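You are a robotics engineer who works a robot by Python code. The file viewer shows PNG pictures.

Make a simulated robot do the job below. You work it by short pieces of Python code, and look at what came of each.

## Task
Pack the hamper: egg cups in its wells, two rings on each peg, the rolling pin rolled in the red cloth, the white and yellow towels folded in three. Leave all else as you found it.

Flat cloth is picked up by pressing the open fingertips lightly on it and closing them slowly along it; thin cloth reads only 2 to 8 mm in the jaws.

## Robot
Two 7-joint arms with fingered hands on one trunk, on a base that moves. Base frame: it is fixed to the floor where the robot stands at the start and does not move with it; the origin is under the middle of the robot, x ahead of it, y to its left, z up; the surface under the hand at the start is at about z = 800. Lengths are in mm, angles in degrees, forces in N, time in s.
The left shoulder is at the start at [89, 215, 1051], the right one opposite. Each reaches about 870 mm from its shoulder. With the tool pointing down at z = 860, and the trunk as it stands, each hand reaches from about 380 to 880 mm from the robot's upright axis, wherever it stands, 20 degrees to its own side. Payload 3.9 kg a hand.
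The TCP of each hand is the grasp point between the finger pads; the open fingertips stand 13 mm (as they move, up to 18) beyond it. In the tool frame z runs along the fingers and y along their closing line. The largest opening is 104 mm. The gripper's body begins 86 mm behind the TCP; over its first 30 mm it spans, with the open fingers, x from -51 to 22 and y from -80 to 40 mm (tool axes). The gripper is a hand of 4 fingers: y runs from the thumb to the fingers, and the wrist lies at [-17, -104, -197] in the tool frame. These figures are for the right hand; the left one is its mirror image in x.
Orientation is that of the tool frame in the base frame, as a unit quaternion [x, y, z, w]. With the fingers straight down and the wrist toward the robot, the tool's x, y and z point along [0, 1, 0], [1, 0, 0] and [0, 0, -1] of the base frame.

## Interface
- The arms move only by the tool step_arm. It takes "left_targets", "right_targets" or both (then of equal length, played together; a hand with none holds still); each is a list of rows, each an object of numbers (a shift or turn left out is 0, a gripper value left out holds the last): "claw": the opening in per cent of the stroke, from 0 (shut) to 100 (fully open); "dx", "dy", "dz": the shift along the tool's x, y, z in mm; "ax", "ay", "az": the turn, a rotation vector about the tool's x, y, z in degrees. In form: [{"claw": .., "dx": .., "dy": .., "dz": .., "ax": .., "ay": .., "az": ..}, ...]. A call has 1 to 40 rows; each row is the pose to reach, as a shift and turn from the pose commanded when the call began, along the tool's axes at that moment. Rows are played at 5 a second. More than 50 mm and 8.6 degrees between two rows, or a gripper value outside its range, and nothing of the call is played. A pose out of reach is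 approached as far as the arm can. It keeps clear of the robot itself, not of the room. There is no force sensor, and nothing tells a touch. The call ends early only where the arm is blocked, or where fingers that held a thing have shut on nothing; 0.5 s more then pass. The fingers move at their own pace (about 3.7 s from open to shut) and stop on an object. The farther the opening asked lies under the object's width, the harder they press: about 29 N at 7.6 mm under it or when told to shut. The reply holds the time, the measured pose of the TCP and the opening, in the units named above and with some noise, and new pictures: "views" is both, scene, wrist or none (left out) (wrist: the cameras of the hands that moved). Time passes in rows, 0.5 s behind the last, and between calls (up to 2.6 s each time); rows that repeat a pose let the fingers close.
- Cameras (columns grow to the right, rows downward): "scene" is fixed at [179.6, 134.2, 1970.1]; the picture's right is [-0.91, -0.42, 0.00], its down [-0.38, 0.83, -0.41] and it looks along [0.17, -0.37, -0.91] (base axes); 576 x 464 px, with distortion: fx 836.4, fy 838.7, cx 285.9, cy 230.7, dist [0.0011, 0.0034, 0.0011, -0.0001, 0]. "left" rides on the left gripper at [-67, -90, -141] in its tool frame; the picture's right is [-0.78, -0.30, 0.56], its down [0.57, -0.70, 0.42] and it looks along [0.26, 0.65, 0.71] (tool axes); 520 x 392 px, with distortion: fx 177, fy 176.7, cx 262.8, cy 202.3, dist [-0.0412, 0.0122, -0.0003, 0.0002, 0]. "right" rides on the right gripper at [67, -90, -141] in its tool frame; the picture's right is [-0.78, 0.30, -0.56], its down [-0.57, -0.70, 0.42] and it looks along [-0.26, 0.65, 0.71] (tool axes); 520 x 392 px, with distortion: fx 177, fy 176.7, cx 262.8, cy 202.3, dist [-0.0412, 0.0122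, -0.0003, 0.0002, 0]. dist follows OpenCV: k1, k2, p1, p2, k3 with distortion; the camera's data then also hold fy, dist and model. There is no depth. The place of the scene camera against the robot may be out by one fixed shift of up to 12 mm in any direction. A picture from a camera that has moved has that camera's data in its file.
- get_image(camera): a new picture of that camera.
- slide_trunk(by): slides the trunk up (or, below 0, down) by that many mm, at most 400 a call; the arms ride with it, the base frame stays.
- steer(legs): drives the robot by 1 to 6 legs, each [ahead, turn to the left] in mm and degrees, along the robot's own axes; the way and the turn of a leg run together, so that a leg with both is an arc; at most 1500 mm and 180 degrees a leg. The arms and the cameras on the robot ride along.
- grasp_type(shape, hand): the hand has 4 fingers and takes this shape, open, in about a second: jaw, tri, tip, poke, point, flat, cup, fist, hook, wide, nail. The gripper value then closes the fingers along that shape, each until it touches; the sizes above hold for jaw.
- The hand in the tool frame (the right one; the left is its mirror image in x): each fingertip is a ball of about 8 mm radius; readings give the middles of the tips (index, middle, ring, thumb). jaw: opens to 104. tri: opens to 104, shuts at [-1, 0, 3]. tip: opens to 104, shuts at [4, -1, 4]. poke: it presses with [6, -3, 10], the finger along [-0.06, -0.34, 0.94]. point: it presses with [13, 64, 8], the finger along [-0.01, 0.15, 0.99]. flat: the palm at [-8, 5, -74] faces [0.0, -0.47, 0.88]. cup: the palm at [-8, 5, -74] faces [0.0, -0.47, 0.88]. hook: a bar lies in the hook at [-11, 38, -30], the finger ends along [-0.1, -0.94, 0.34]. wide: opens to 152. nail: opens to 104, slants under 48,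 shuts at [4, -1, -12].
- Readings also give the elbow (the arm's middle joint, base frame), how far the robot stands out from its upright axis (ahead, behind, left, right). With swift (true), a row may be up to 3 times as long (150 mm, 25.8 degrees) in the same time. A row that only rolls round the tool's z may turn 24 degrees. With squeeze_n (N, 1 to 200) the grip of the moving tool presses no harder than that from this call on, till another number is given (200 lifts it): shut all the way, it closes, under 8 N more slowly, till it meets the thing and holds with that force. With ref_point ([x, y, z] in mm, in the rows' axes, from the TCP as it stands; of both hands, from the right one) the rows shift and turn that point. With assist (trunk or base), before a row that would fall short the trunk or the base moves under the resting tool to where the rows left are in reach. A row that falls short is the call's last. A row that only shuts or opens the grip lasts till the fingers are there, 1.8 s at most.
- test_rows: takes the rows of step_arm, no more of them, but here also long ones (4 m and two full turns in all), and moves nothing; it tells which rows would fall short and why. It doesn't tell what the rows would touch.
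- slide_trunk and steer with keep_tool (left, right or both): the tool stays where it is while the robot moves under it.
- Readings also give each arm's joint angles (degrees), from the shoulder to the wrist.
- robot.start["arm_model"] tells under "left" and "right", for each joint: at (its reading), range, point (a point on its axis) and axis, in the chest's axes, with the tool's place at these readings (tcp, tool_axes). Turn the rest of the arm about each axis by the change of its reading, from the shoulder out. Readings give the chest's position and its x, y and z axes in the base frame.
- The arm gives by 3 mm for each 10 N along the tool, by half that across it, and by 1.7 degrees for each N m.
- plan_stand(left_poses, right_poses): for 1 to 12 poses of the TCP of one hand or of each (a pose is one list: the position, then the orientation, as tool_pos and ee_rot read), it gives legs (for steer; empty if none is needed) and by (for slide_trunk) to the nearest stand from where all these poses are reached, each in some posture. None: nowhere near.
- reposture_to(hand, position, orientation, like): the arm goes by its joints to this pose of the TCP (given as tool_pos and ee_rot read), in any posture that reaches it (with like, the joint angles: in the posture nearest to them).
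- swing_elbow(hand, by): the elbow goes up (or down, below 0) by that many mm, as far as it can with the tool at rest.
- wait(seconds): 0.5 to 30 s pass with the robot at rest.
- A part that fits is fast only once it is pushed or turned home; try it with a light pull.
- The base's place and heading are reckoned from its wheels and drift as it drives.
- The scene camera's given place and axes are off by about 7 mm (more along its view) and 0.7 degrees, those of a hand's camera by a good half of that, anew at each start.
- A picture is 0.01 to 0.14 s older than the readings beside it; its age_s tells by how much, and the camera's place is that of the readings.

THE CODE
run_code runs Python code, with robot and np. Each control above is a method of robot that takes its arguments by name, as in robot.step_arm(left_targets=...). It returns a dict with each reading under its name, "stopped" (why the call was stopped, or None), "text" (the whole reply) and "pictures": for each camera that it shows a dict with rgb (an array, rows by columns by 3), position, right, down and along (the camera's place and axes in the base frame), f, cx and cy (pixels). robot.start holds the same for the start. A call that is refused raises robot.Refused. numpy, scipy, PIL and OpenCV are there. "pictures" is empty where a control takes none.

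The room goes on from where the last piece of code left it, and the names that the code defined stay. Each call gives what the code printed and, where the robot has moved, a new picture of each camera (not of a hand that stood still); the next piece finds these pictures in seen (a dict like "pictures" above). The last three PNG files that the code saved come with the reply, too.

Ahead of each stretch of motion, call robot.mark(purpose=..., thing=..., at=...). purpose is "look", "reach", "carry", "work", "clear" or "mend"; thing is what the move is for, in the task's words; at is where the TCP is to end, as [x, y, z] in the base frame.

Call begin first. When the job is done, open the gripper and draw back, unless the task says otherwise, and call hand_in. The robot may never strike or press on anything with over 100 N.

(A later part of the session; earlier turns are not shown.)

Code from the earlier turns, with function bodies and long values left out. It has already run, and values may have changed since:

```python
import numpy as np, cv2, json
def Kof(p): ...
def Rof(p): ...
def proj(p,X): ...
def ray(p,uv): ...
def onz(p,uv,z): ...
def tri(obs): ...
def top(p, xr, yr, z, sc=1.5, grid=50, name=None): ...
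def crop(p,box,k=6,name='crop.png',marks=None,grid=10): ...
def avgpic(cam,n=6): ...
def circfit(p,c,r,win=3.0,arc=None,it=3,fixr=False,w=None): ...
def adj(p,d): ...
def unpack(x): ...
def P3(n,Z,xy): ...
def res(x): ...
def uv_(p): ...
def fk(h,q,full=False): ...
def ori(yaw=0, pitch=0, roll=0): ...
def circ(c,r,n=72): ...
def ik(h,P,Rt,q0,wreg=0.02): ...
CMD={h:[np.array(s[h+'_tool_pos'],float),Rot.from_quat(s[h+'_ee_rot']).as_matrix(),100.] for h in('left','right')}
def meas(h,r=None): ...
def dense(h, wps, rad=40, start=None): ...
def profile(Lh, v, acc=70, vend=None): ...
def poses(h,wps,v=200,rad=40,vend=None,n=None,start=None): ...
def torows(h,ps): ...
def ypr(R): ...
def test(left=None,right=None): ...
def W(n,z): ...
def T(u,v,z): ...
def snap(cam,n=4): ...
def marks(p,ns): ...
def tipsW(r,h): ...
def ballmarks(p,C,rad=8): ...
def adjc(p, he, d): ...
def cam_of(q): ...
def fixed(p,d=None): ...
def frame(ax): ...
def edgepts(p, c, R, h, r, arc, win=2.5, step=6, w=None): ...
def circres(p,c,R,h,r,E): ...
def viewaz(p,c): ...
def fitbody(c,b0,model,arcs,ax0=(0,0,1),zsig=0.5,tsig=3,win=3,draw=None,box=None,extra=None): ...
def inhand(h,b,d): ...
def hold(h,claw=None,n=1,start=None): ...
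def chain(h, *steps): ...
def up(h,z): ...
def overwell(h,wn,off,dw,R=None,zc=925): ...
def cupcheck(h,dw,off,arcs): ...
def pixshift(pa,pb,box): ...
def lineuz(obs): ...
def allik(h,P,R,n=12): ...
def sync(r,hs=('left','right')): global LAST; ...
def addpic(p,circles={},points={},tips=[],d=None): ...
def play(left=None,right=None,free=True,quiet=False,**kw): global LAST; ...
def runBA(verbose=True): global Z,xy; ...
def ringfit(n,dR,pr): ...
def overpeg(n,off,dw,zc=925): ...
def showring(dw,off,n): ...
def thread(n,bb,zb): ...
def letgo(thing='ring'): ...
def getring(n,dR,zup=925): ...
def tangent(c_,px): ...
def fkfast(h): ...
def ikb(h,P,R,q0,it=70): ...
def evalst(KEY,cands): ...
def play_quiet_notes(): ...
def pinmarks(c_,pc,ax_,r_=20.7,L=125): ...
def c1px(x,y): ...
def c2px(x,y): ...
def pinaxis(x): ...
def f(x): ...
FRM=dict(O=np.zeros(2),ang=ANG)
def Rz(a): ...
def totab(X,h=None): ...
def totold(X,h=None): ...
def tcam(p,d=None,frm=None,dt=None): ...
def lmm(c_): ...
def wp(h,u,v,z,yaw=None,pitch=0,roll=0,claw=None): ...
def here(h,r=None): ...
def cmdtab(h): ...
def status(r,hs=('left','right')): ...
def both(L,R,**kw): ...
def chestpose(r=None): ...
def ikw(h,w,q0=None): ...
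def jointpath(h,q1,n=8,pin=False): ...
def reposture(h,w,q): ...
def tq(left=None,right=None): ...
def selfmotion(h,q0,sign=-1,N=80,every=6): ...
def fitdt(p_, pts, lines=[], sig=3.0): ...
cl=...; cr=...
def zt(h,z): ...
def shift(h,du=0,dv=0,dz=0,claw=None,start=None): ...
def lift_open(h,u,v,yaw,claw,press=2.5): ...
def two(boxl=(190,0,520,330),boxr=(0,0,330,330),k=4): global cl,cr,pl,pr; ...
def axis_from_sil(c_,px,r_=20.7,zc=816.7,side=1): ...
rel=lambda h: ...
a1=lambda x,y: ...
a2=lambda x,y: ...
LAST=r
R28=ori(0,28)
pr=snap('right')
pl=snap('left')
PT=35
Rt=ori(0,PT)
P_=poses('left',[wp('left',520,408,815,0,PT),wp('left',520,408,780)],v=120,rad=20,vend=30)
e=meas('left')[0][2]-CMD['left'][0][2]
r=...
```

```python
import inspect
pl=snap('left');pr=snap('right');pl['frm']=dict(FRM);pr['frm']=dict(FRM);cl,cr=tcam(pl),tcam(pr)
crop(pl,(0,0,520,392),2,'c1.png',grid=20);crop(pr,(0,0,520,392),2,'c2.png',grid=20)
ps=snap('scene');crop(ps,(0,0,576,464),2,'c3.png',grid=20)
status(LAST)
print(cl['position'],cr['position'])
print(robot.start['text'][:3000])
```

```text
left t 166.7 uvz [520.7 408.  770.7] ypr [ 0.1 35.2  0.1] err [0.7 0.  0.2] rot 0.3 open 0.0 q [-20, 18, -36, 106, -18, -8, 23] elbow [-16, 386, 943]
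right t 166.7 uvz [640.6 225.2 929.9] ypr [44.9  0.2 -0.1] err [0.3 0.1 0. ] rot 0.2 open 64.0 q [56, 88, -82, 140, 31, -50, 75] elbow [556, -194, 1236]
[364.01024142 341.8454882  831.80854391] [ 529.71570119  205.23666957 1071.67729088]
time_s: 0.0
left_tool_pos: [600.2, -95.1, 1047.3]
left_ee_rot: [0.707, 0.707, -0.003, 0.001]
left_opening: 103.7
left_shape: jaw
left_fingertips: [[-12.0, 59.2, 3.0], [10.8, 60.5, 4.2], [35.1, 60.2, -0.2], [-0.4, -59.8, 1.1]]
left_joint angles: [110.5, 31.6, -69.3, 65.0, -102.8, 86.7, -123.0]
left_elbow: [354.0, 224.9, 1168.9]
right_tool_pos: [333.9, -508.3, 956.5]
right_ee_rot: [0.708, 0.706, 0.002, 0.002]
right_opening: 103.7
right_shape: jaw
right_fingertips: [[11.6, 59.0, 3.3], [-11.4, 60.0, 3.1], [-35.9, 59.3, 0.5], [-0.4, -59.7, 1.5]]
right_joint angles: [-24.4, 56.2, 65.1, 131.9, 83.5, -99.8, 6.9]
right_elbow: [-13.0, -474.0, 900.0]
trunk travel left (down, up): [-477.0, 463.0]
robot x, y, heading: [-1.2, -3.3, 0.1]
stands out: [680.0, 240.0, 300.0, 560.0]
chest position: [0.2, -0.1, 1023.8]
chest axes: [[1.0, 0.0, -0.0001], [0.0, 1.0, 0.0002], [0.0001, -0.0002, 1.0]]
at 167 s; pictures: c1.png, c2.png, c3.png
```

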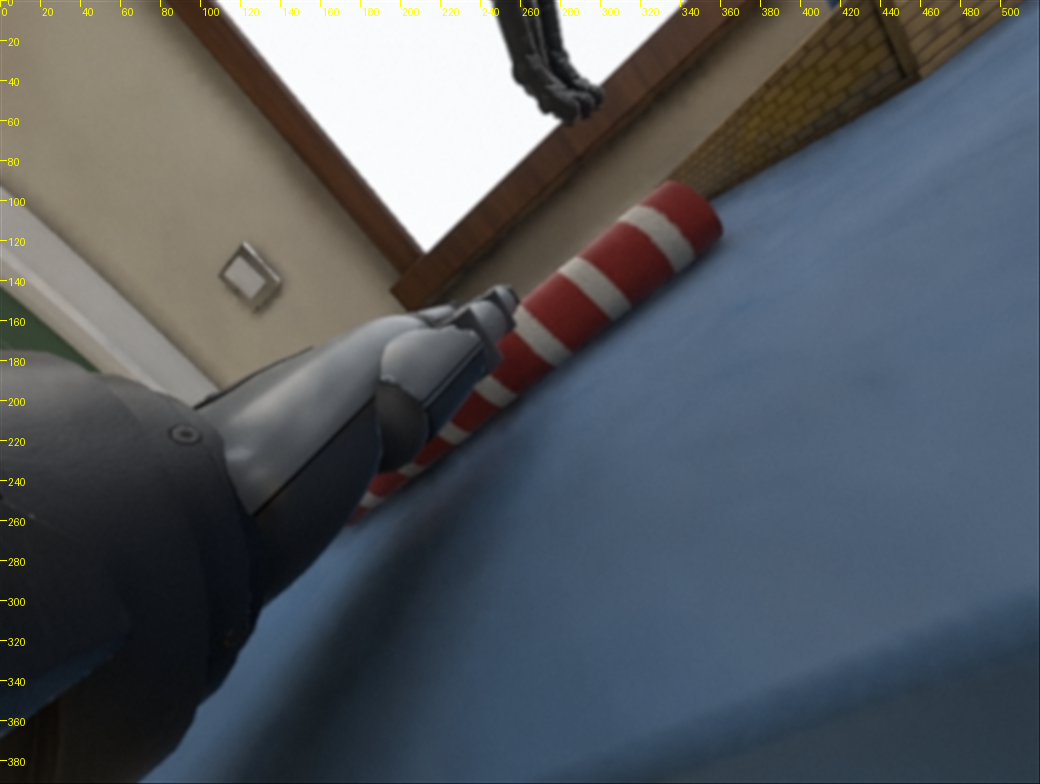

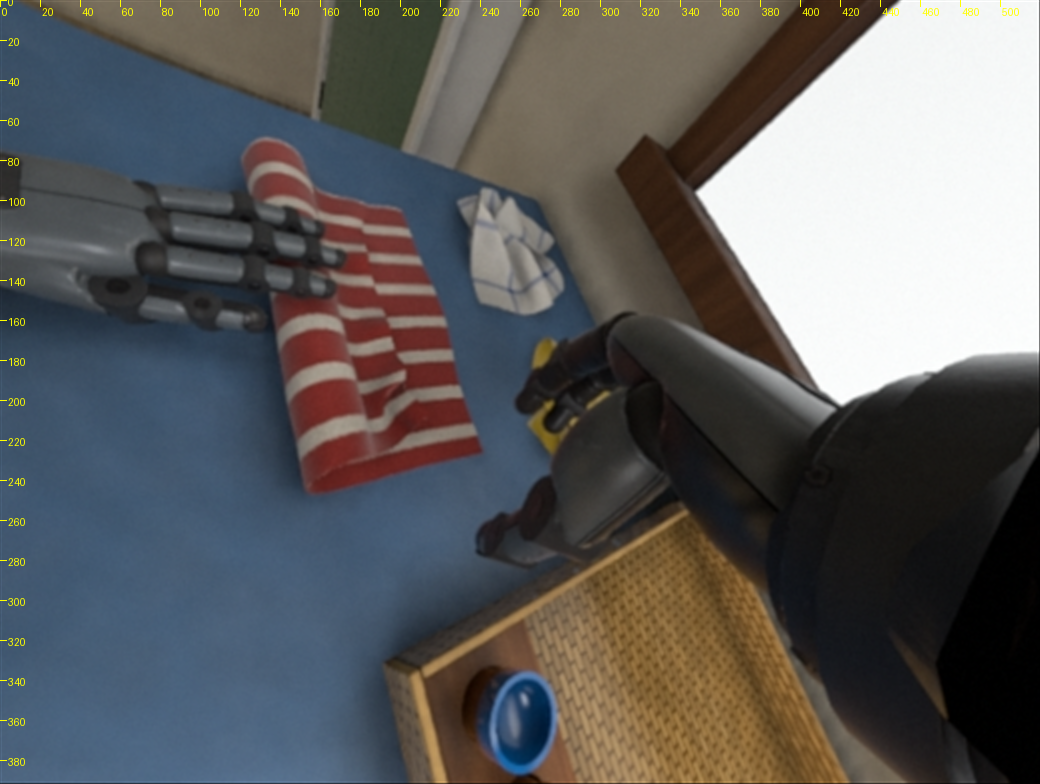

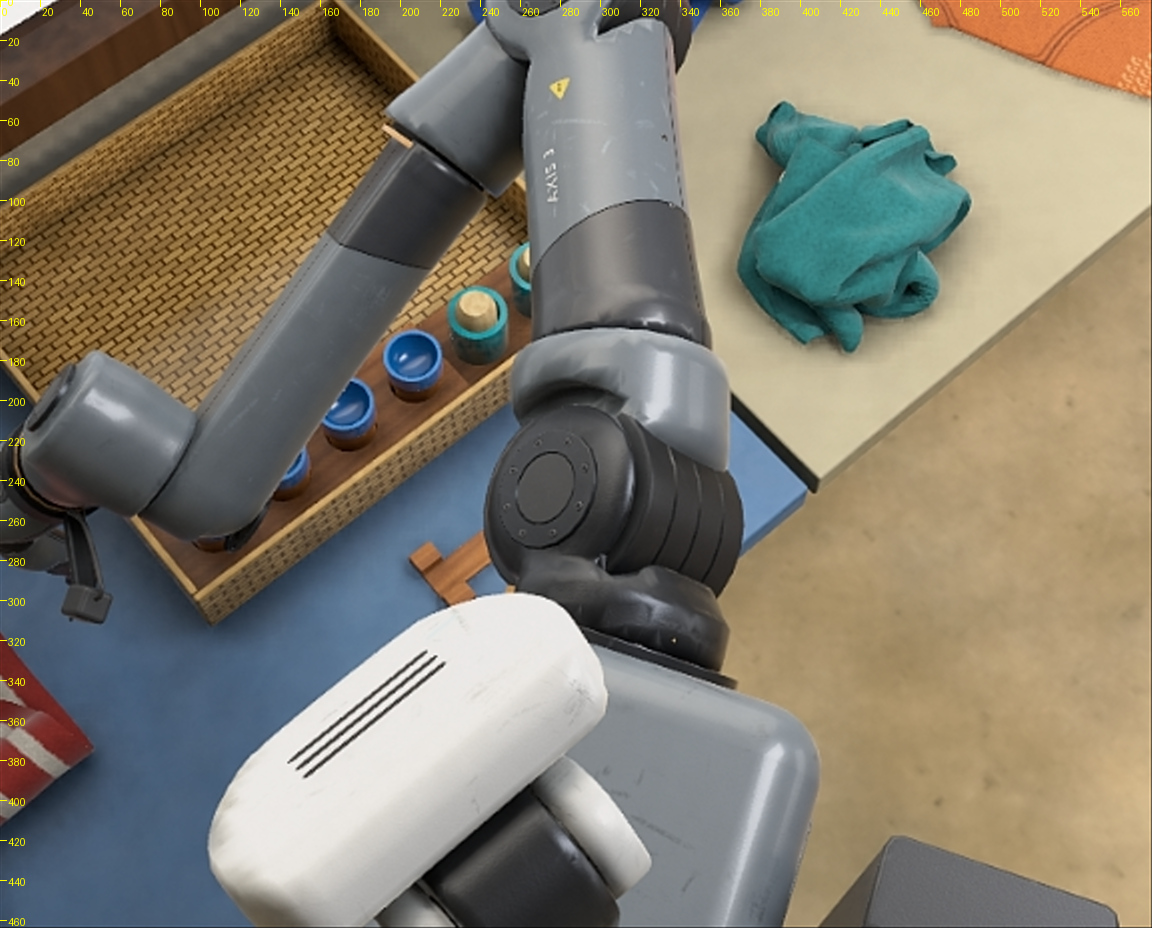

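```python
p_,R_=here('left')
ft=np.array(LAST['left_fingertips']);print(ft)
print((p_+ft@R_.T).round(1))
print(R_.round(3))
crop(pr,(60,40,260,260),5,'c2.png',marks=proj(cr,p_+ft@R_.T))
crop(pl,(150,70,380,280),5,'c1.png',marks=proj(cl,p_+ft@R_.T))
print(LAST['text'])
```

```text
[[-17.1  95.9 -23.3]
 [ 11.3 106.1 -18.9]
 [ 38.6  97.  -24.5]
 [-41.3  55.9 -47. ]]
[[585.7 391.  845. ]
 [596.5 419.4 847.3]
 [585.7 446.7 846.7]
 [539.4 366.7 841.3]]
[[-0.002  0.817  0.576]
 [ 1.     0.001  0.003]
 [ 0.001  0.576 -0.817]]
time_s: 166.7
left_tool_pos: [643.9, 156.3, 773.2]
left_ee_rot: [0.802, 0.515, 0.164, 0.254]
left_opening: 0.0
left_shape: flat
left_fingertips: [[-17.1, 95.9, -23.3], [11.3, 106.1, -18.9], [38.6, 97.0, -24.5], [-41.3, 55.9, -47.0]]
left_joint angles: [-19.9, 18.5, -35.6, 106.1, -18.1, -7.8, 22.8]
left_elbow: [147.0, 357.0, 943.0]
right_tool_pos: [679.7, -64.7, 932.4]
right_ee_rot: [0.572, 0.82, 0.001, 0.002]
right_opening: 64.0
right_shape: jaw
right_fingertips: [[10.1, 38.6, 4.6], [-10.1, 40.9, 4.1], [-33.6, 39.9, 1.0], [0.2, -41.7, 3.4]]
right_joint angles: [56.0, 87.8, -82.4, 139.9, 30.8, -50.1, 75.2]
right_elbow: [424.0, -408.0, 1236.0]
left joints allow a turn about the tool's z of: [220.0, -20.0]
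trunk travel left (down, up): [-666.0, 274.0]
robot x, y, heading: [185.2, 62.0, 5.4]
stands out: [550.0, 240.0, 370.0, 560.0]
chest position: [187.2, 63.1, 1212.8]
chest axes: [[0.9957, 0.093, -0.0001], [-0.093, 0.9957, 0.0001], [0.0001, -0.0001, 1.0]]
at 167 s; pictures: c2.png, c1.png
```

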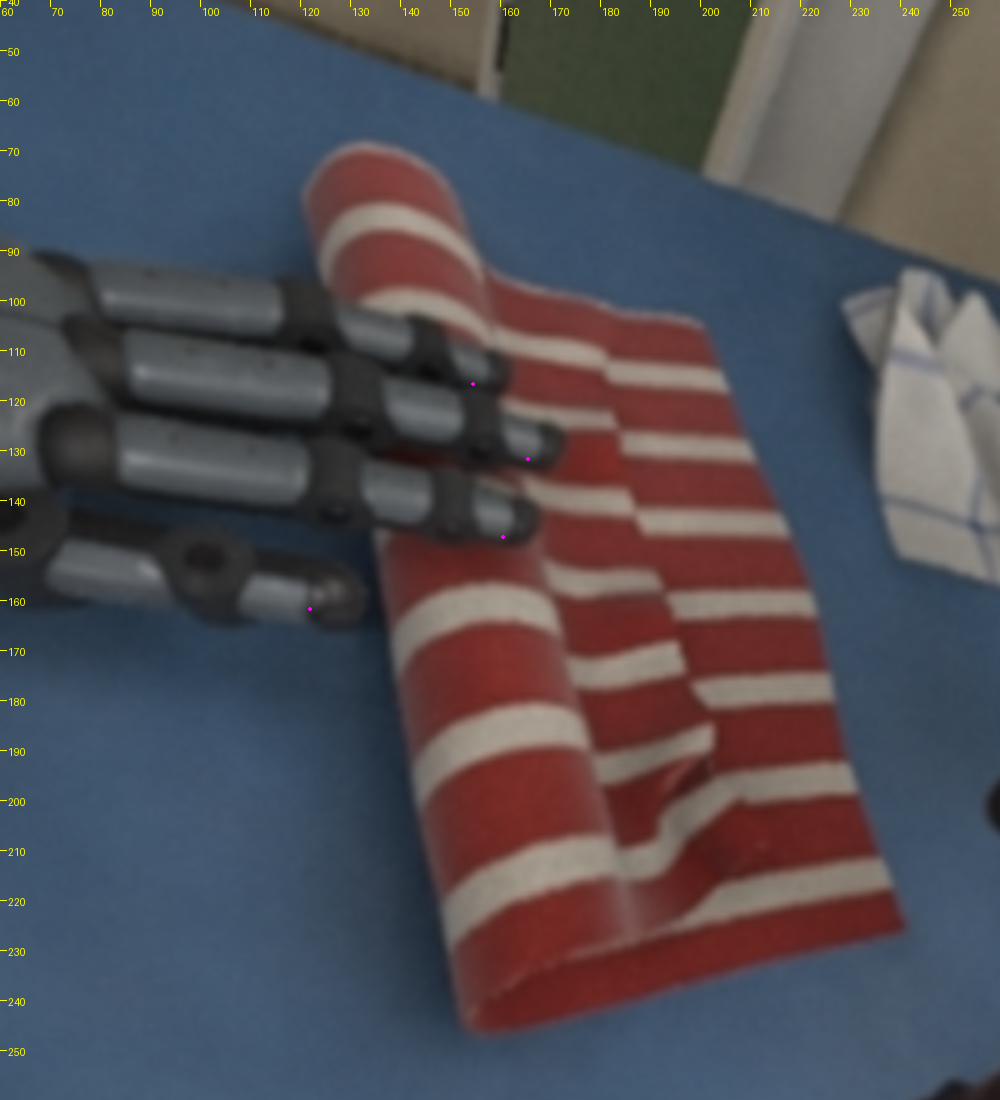

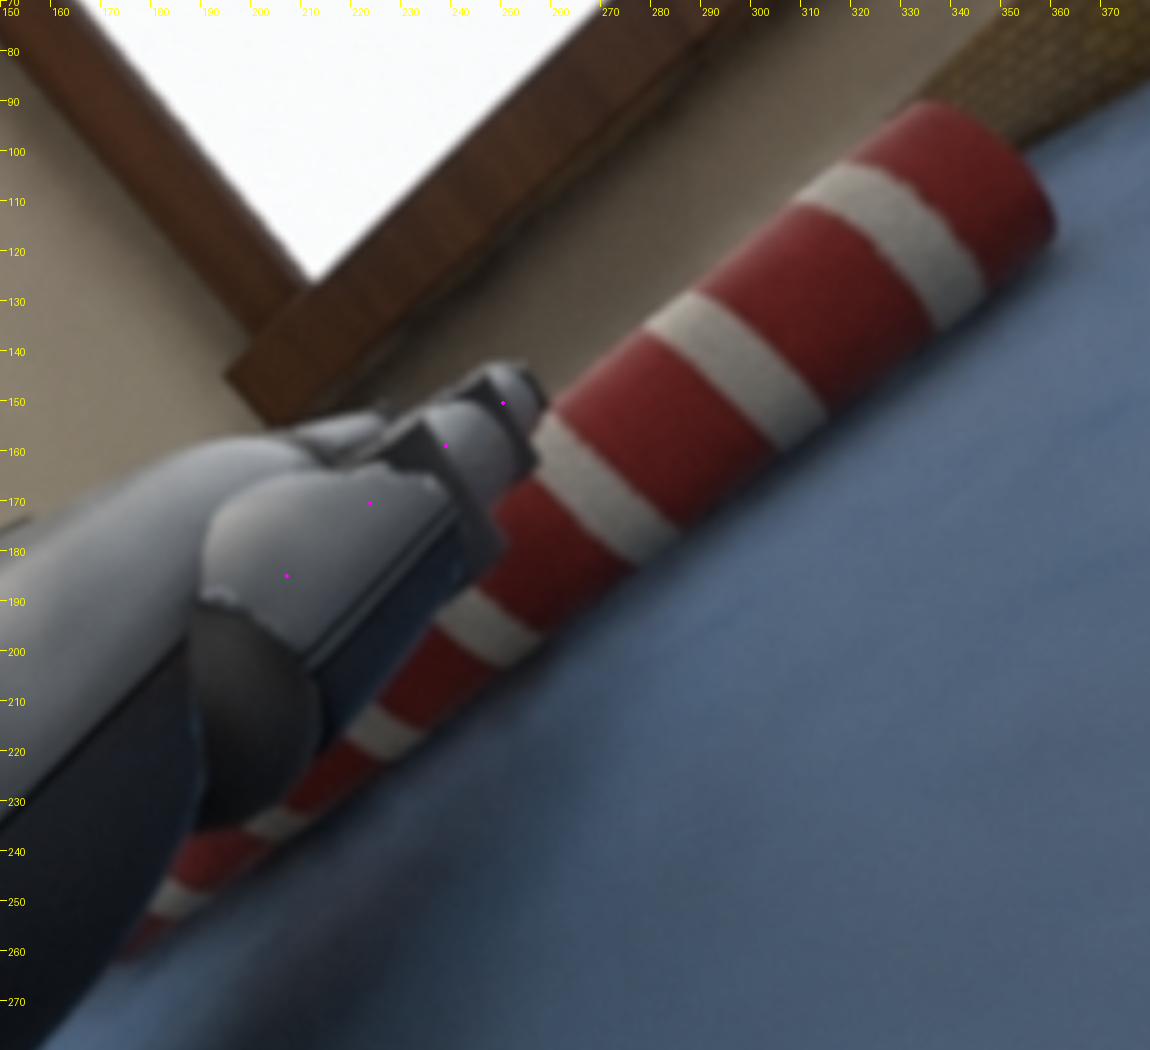

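```python
robot.mark(purpose='work',thing='rolling pin',at=totold([516,408,769.5],'left').tolist())
P_=poses('left',[wp('left',516,408,769.5,0,31)],n=3)
print(tq(left=P_))
r=play(left=P_,free=False)
two((150,70,380,280),(60,40,260,260),5)
p_,R_=here('left');ft=np.array(LAST['left_fingertips']);print((p_+ft@R_.T).round(1))
```

```text
every row is in reach
NOTE ["left joints allow a turn about the tool's z of: [220.0, -20.0]"]
left t 167.8 uvz [516.1 408.1 770.3] ypr [ 0.2 31.2  0.1] err [0.1 0.1 0.8] rot 0.3 open 0.0 q [-18, 21, -37, 109, -17, -14, 24] elbow [-16, 401, 945]
[[585.7 391.2 841.8]
 [597.  419.7 841.5]
 [586.2 446.9 841.6]
 [539.7 366.9 839.4]]
at 168 s; pictures: scene, left, c1.png, c2.png
```

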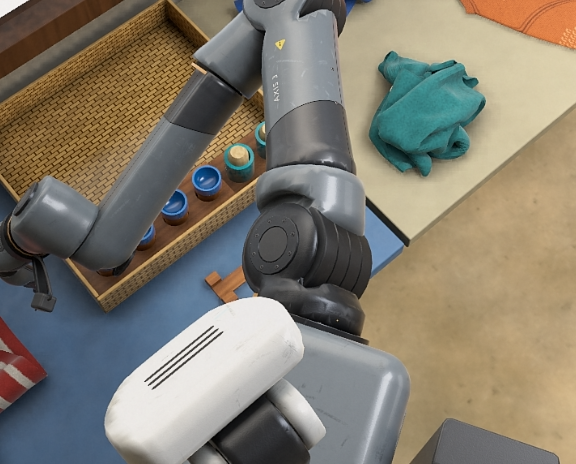

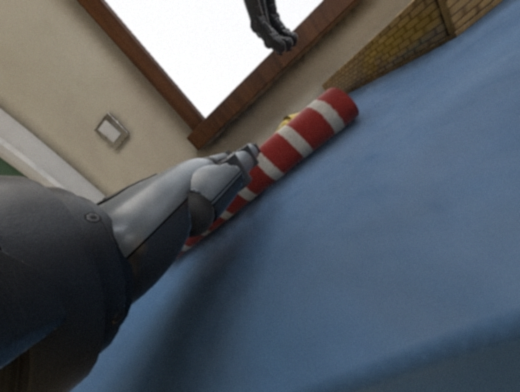

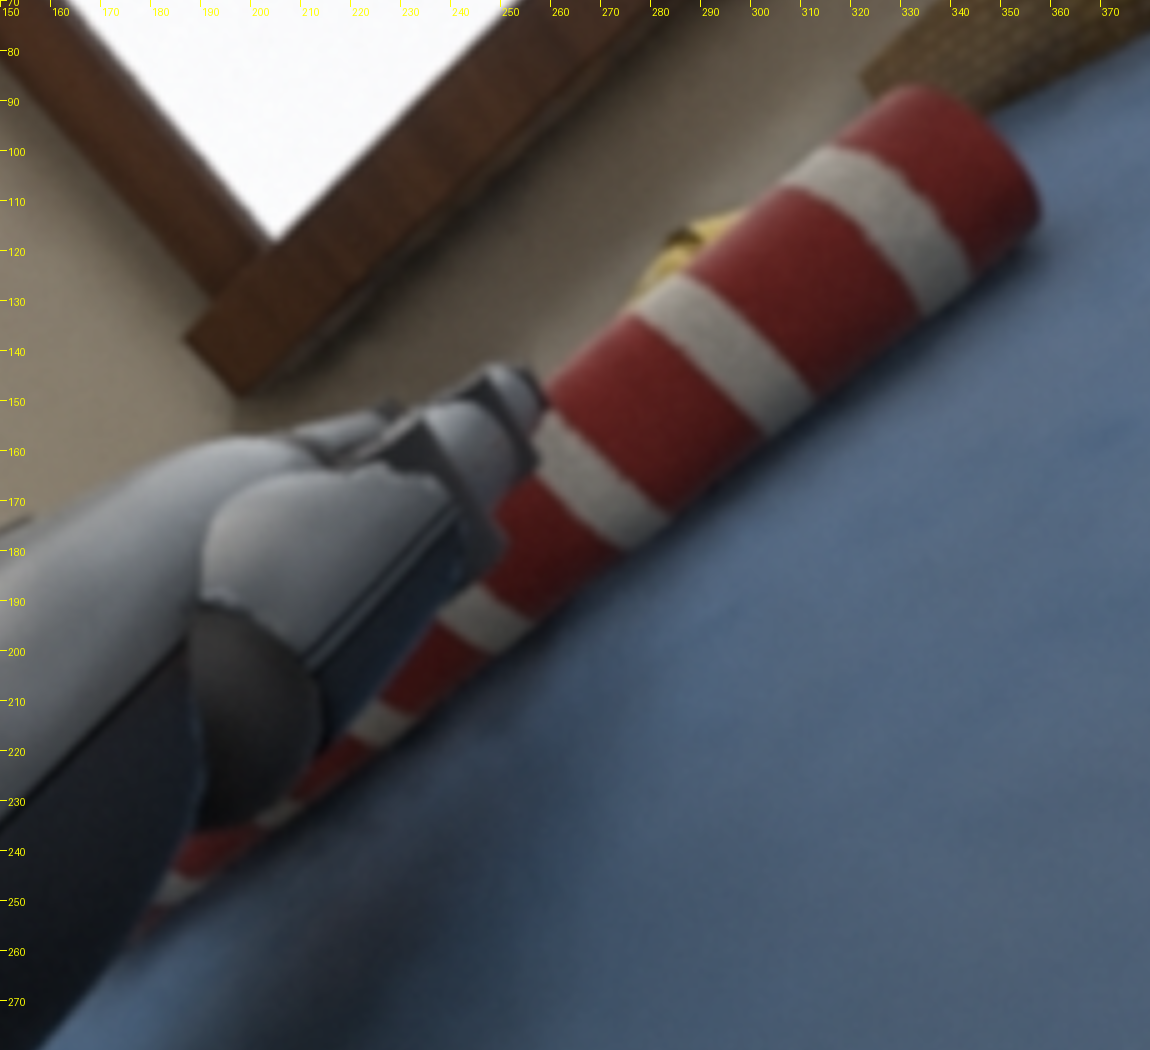

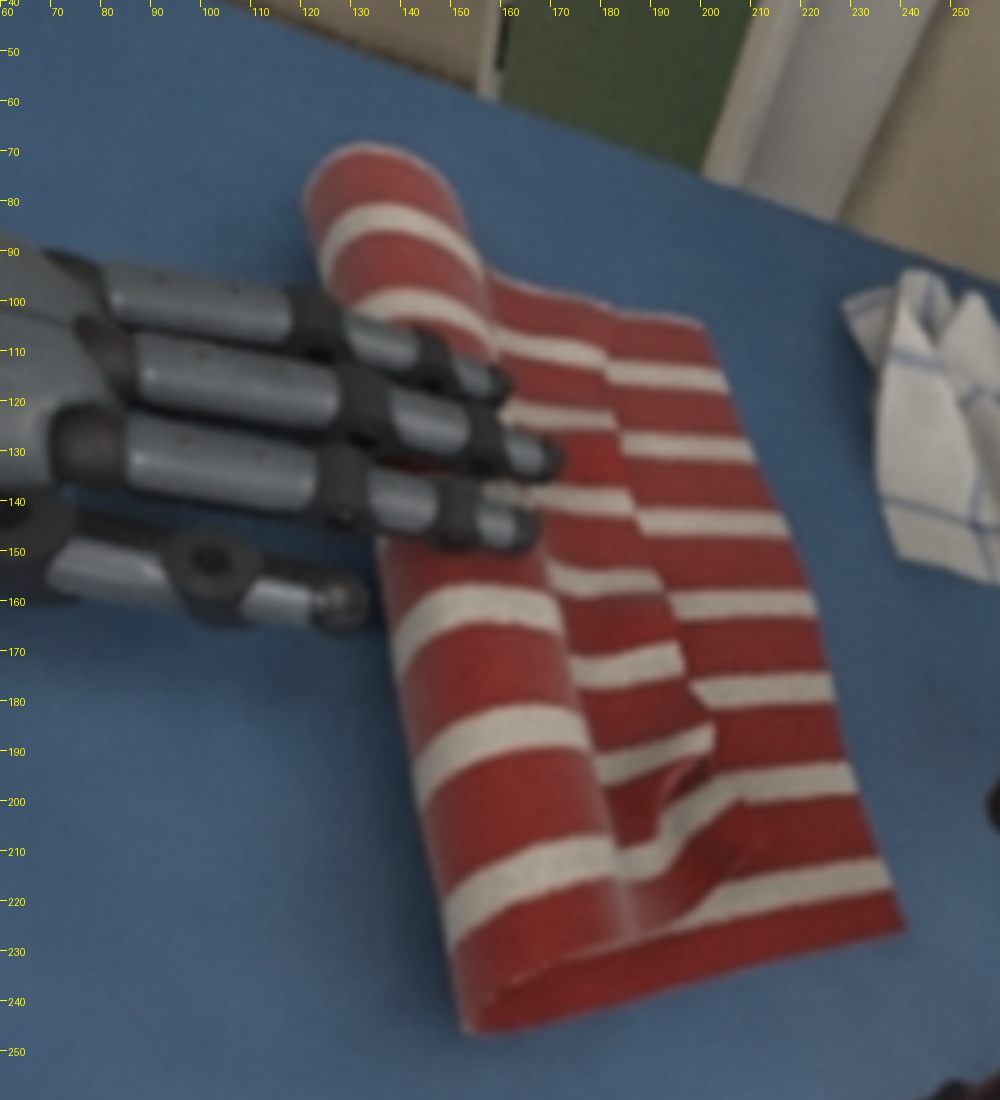

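```python
_src=inspect.getsource(play).replace("known=('time_s',","known=('left joints allow','right joints allow','time_s',")
exec(_src)
robot.mark(purpose='work',thing='rolling pin',at=totold([552,408,766.5],'left').tolist())
P_=chain('left',('go',[wp('left',516,408,767.3,0,31)],dict(n=1)),('go',[wp('left',552,408,766.3,0,31)],dict(n=5)))
print(tq(left=P_))
r=play(left=P_,free=False)
two((150,70,380,280),(60,40,260,260),5)
p_,R_=here('left');ft=np.array(LAST['left_fingertips']);print((p_+ft@R_.T).round(1))
```

```text
every row is in reach
left t 169.5 uvz [551.9 407.4 767.6] ypr [ 0.1 31.3  0. ] err [-0.1 -0.6  1.3] rot 0.3 open 0.0 q [-13, 18, -38, 103, -16, -15, 24] elbow [18, 404, 935]
[[620.9 391.6 837.8]
 [632.7 418.8 838.9]
 [622.  446.1 839. ]
 [575.3 366.1 836.8]]
at 170 s; pictures: scene, left, c1.png, c2.png
```

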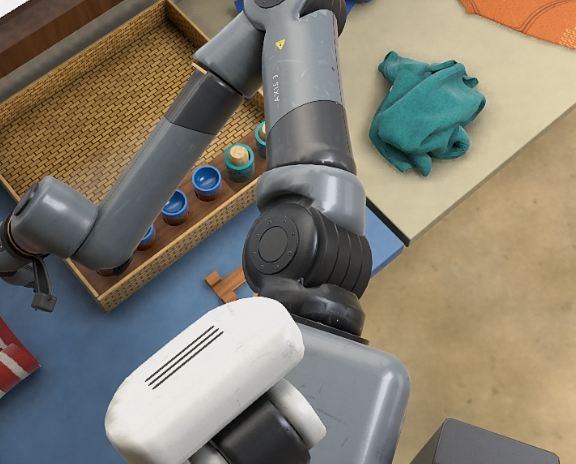

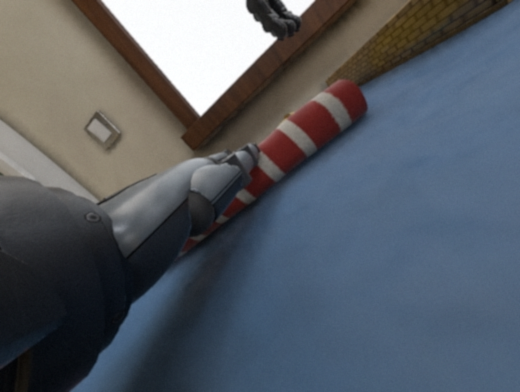

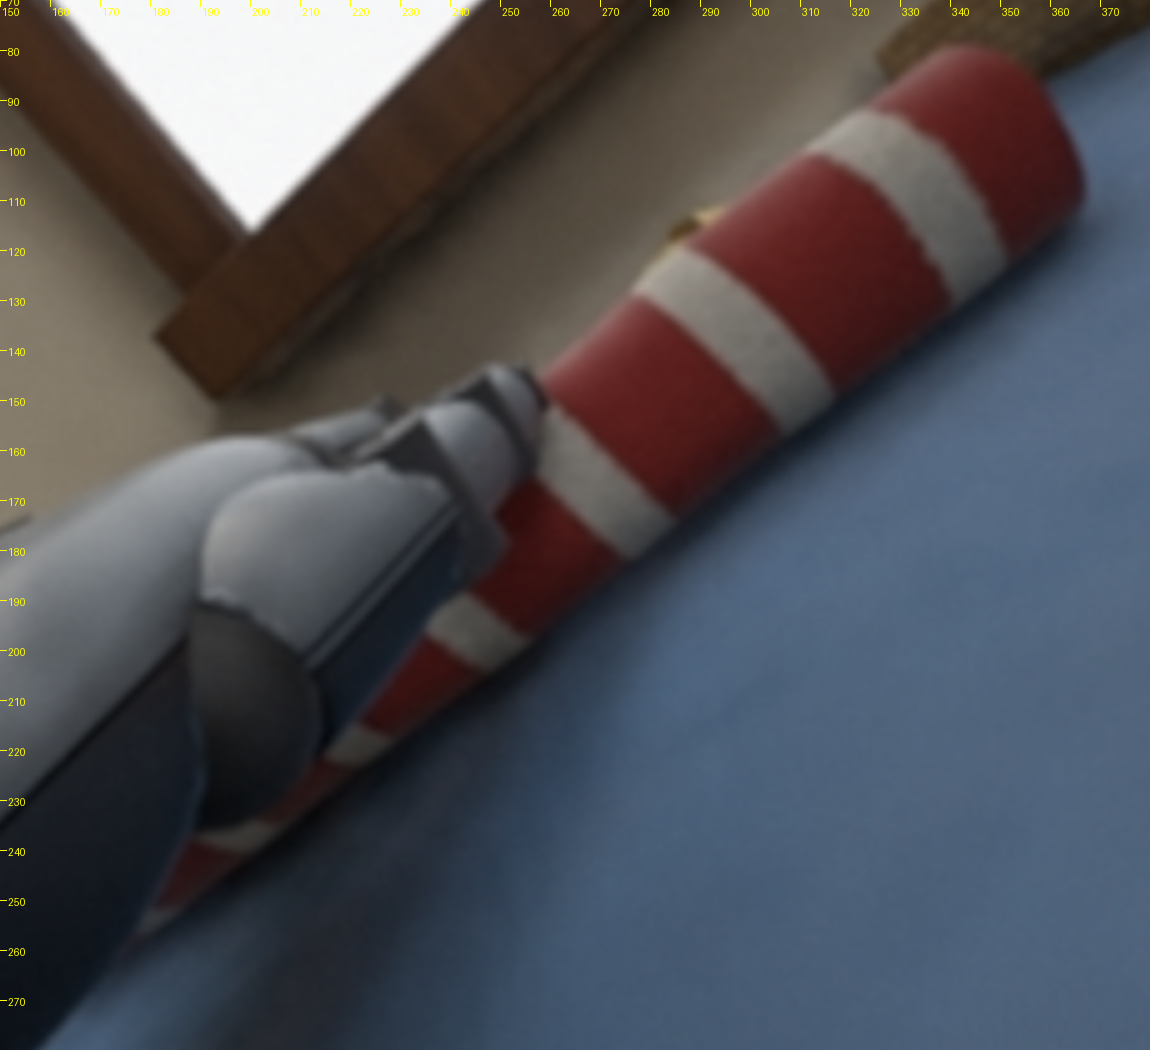

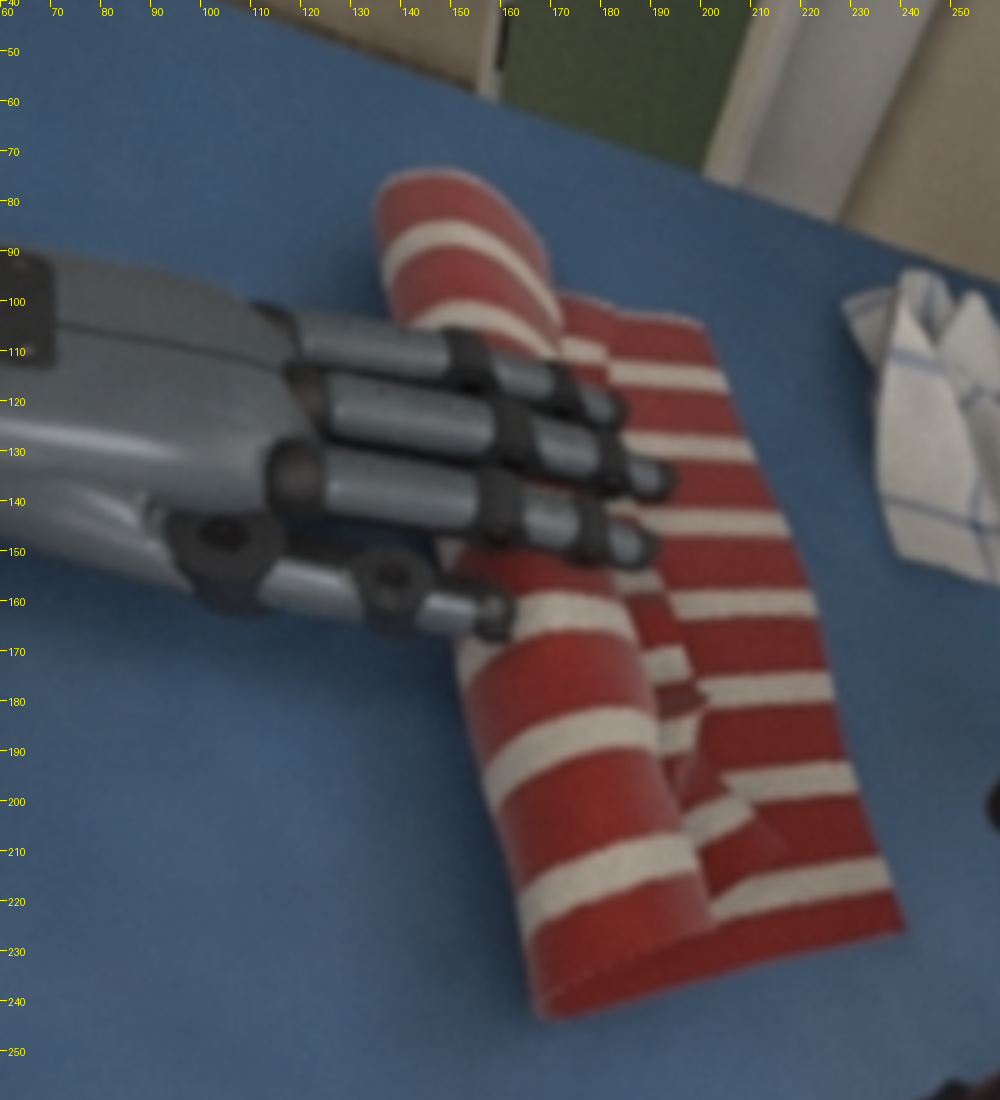

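```python
robot.mark(purpose='work',thing='rolling pin',at=totold([622,408,770],'left').tolist())
P_=chain('left',('go',[wp('left',582,408,769.5,0,31),wp('left',622,408,770,0,31)],dict(n=8,rad=10)))
print(tq(left=P_))
r=play(left=P_,free=False)
two((150,50,400,280),(80,40,280,260),5)
p_,R_=here('left');ft=np.array(LAST['left_fingertips']);print((p_+ft@R_.T).round(1))
```

```text
every row is in reach
left t 172.0 uvz [622.  408.  775.6] ypr [ 0.4 31.8 -0.9] err [-0.  -0.   5.6] rot 1.1 open 95.9 q [-1, 12, -38, 93, -13, -18, 24] elbow [86, 412, 926]
[[690.1 391.2 847.2]
 [702.3 420.2 847.4]
 [691.6 447.5 847. ]
 [644.6 369.  846.3]]
at 173 s; pictures: scene, left, c1.png, c2.png
```

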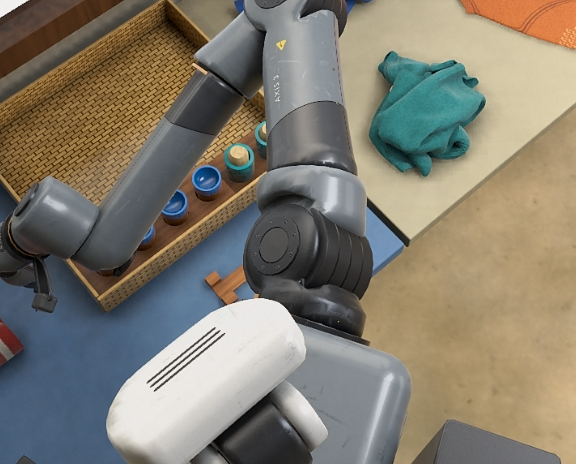

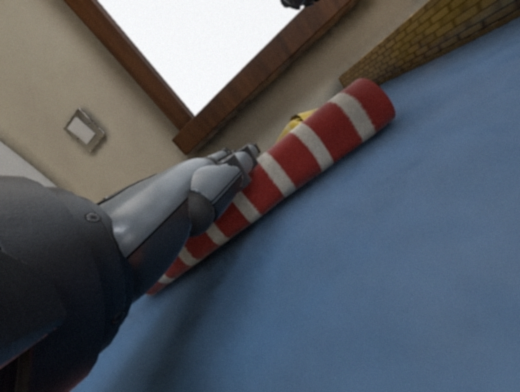

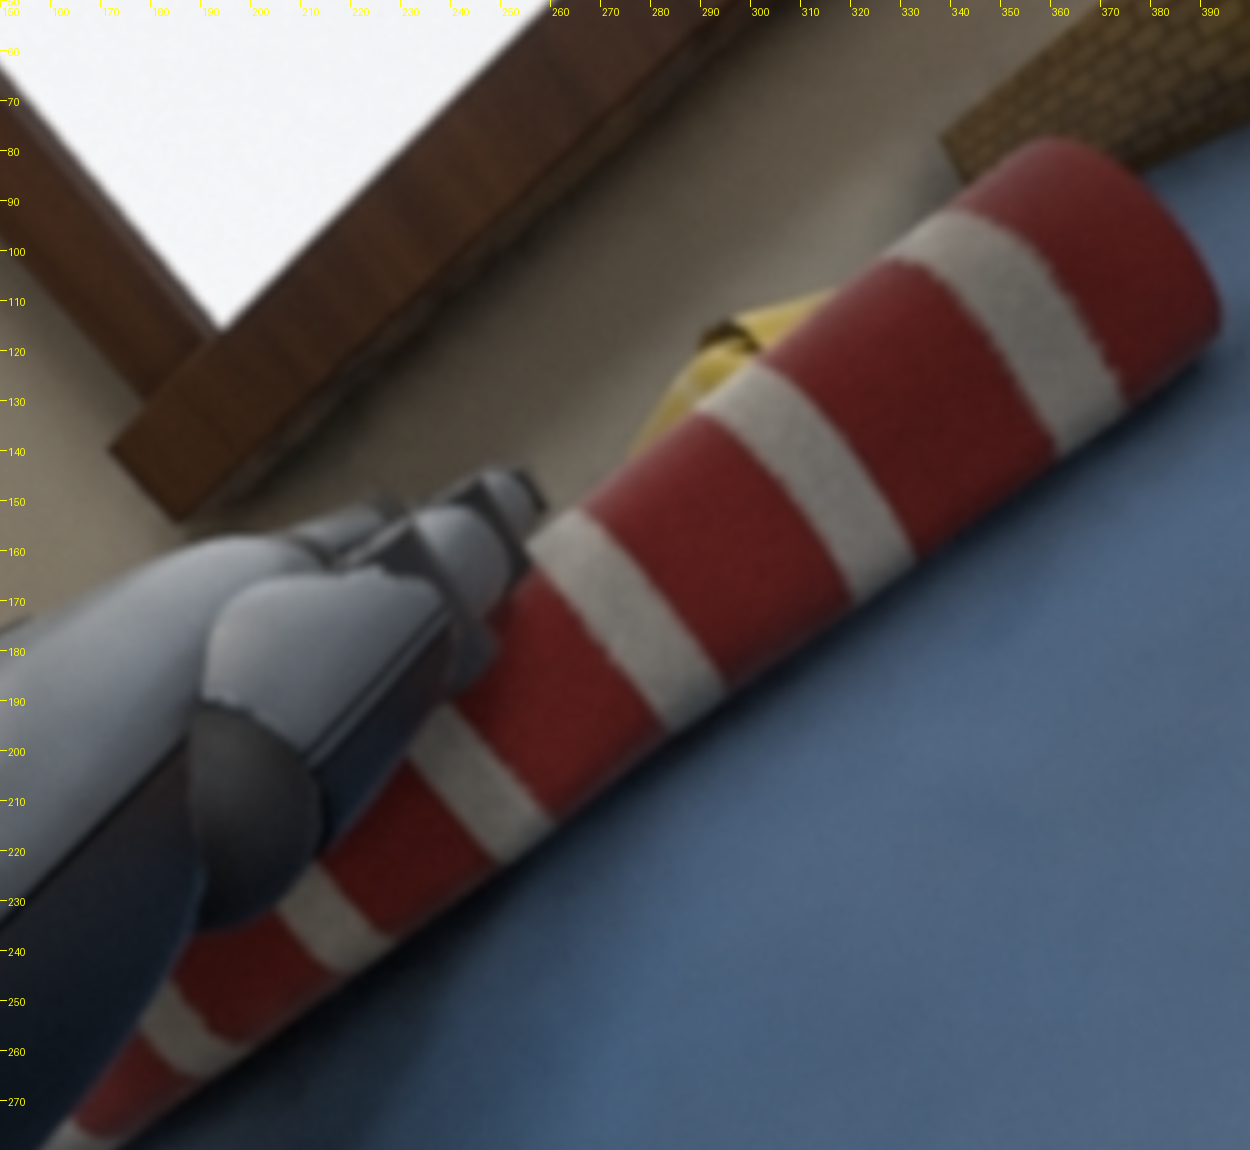

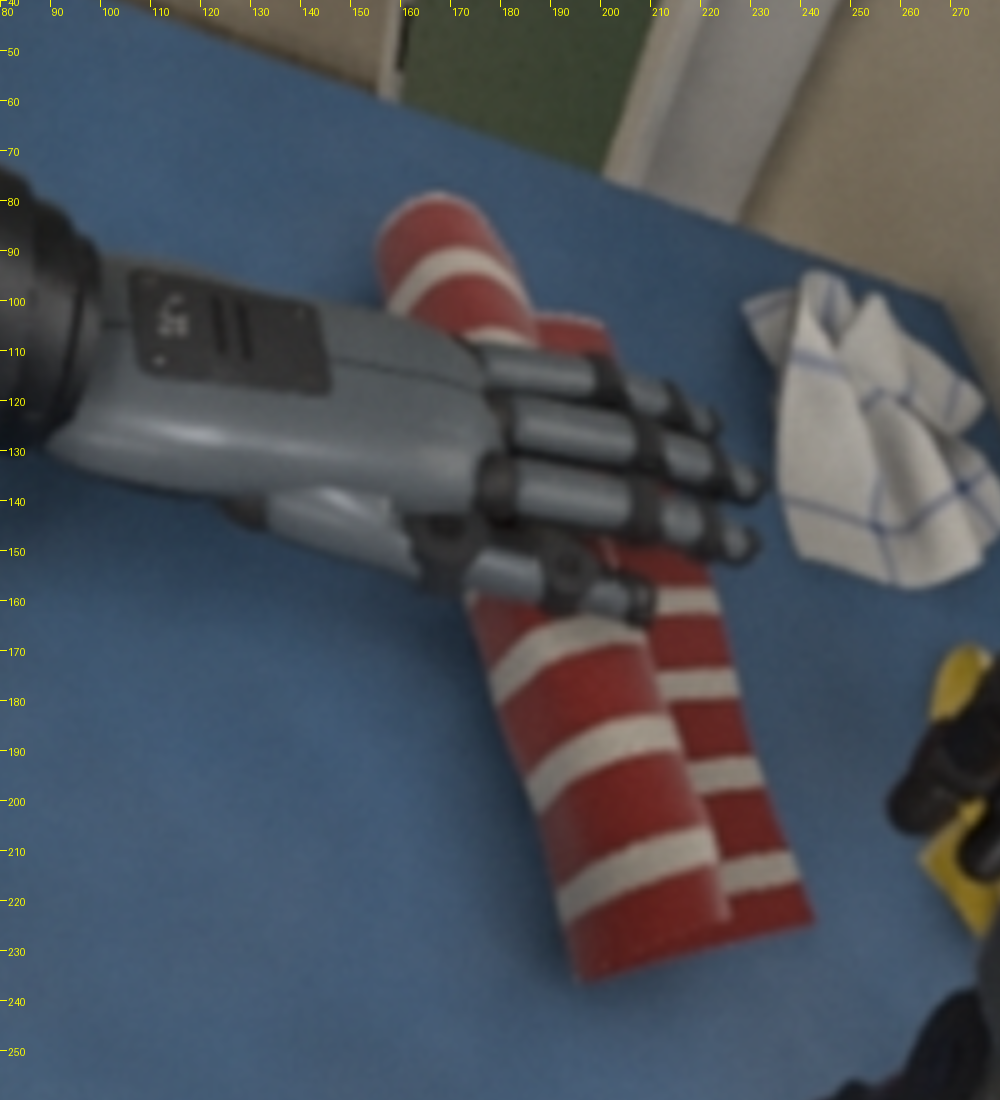

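```python
back=[(156,92),(175,165),(180,185),(186,203),(192,222)]
front=[(182,98),(210,170),(216,190),(221,208)]
for r_ in (24,26):
    print(r_,[np.round(axis_from_sil(cr,px,r_,794.3+r_,-1),1) for px in back])
print(onz(cr,[(243,224),(200,104),(225,170)],796).round(1))
top(cr,(520,800),(220,620),820,2.5,name='c3.png')
```

```text
24 [array([627.6, 550.3]), array([632.2, 385.5]), array([632.8, 347.9]), array([635.4, 316.1]), array([637.4, 284.4])]
26 [array([629.1, 548.4]), array([633.7, 384.5]), array([634.3, 347.1]), array([636.8, 315.5]), array([638.8, 283.9])]
[[709.8 269.  796. ]
 [699.1 568.7 796. ]
 [709.  388.  796. ]]
at 173 s; pictures: c3.png
```

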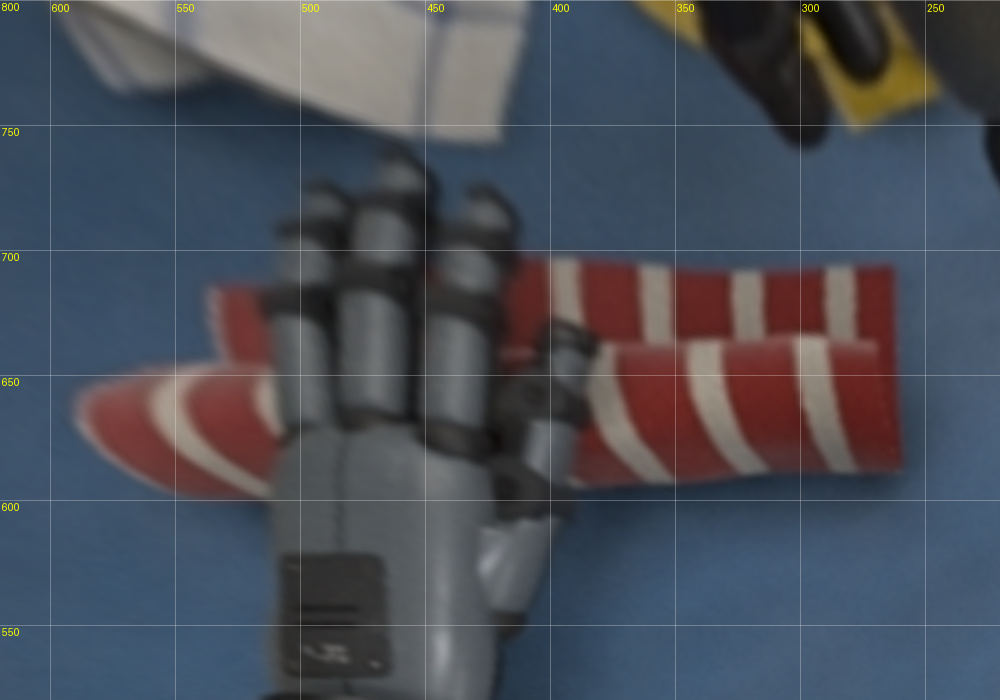

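```python
robot.mark(purpose='work',thing='rolling pin',at=totold([686,408,777],'left').tolist())
P_=chain('left',('go',[wp('left',620,408,790,0,31),wp('left',568,408,789,0,31),wp('left',563,408,771,0,31)],dict(n=8,rad=12)),
 ('go',[wp('left',599,408,769.5,0,31),wp('left',629,408,773.5,0,31),wp('left',669,408,776,0,31),wp('left',686,408,776.5,0,31)],dict(n=12,rad=10)))
print(tq(left=P_))
r=play(left=P_,free=False)
two((150,50,420,300),(110,40,310,260),5)
p_,R_=here('left');ft=np.array(LAST['left_fingertips']);print((p_+ft@R_.T).round(1))
```

```text
every row is in reach
left t 176.9 uvz [685.9 407.5 778.3] ypr [-0.  31.2 -0.1] err [-0.1 -0.5  1.8] rot 0.3 open 95.9 q [10, 7, -37, 81, -12, -18, 25] elbow [149, 412, 932]
[[754.8 390.9 847.7]
 [766.9 418.8 849.4]
 [756.3 446.2 849.4]
 [709.  366.4 847.7]]
at 177 s; pictures: scene, left, c1.png, c2.png
```

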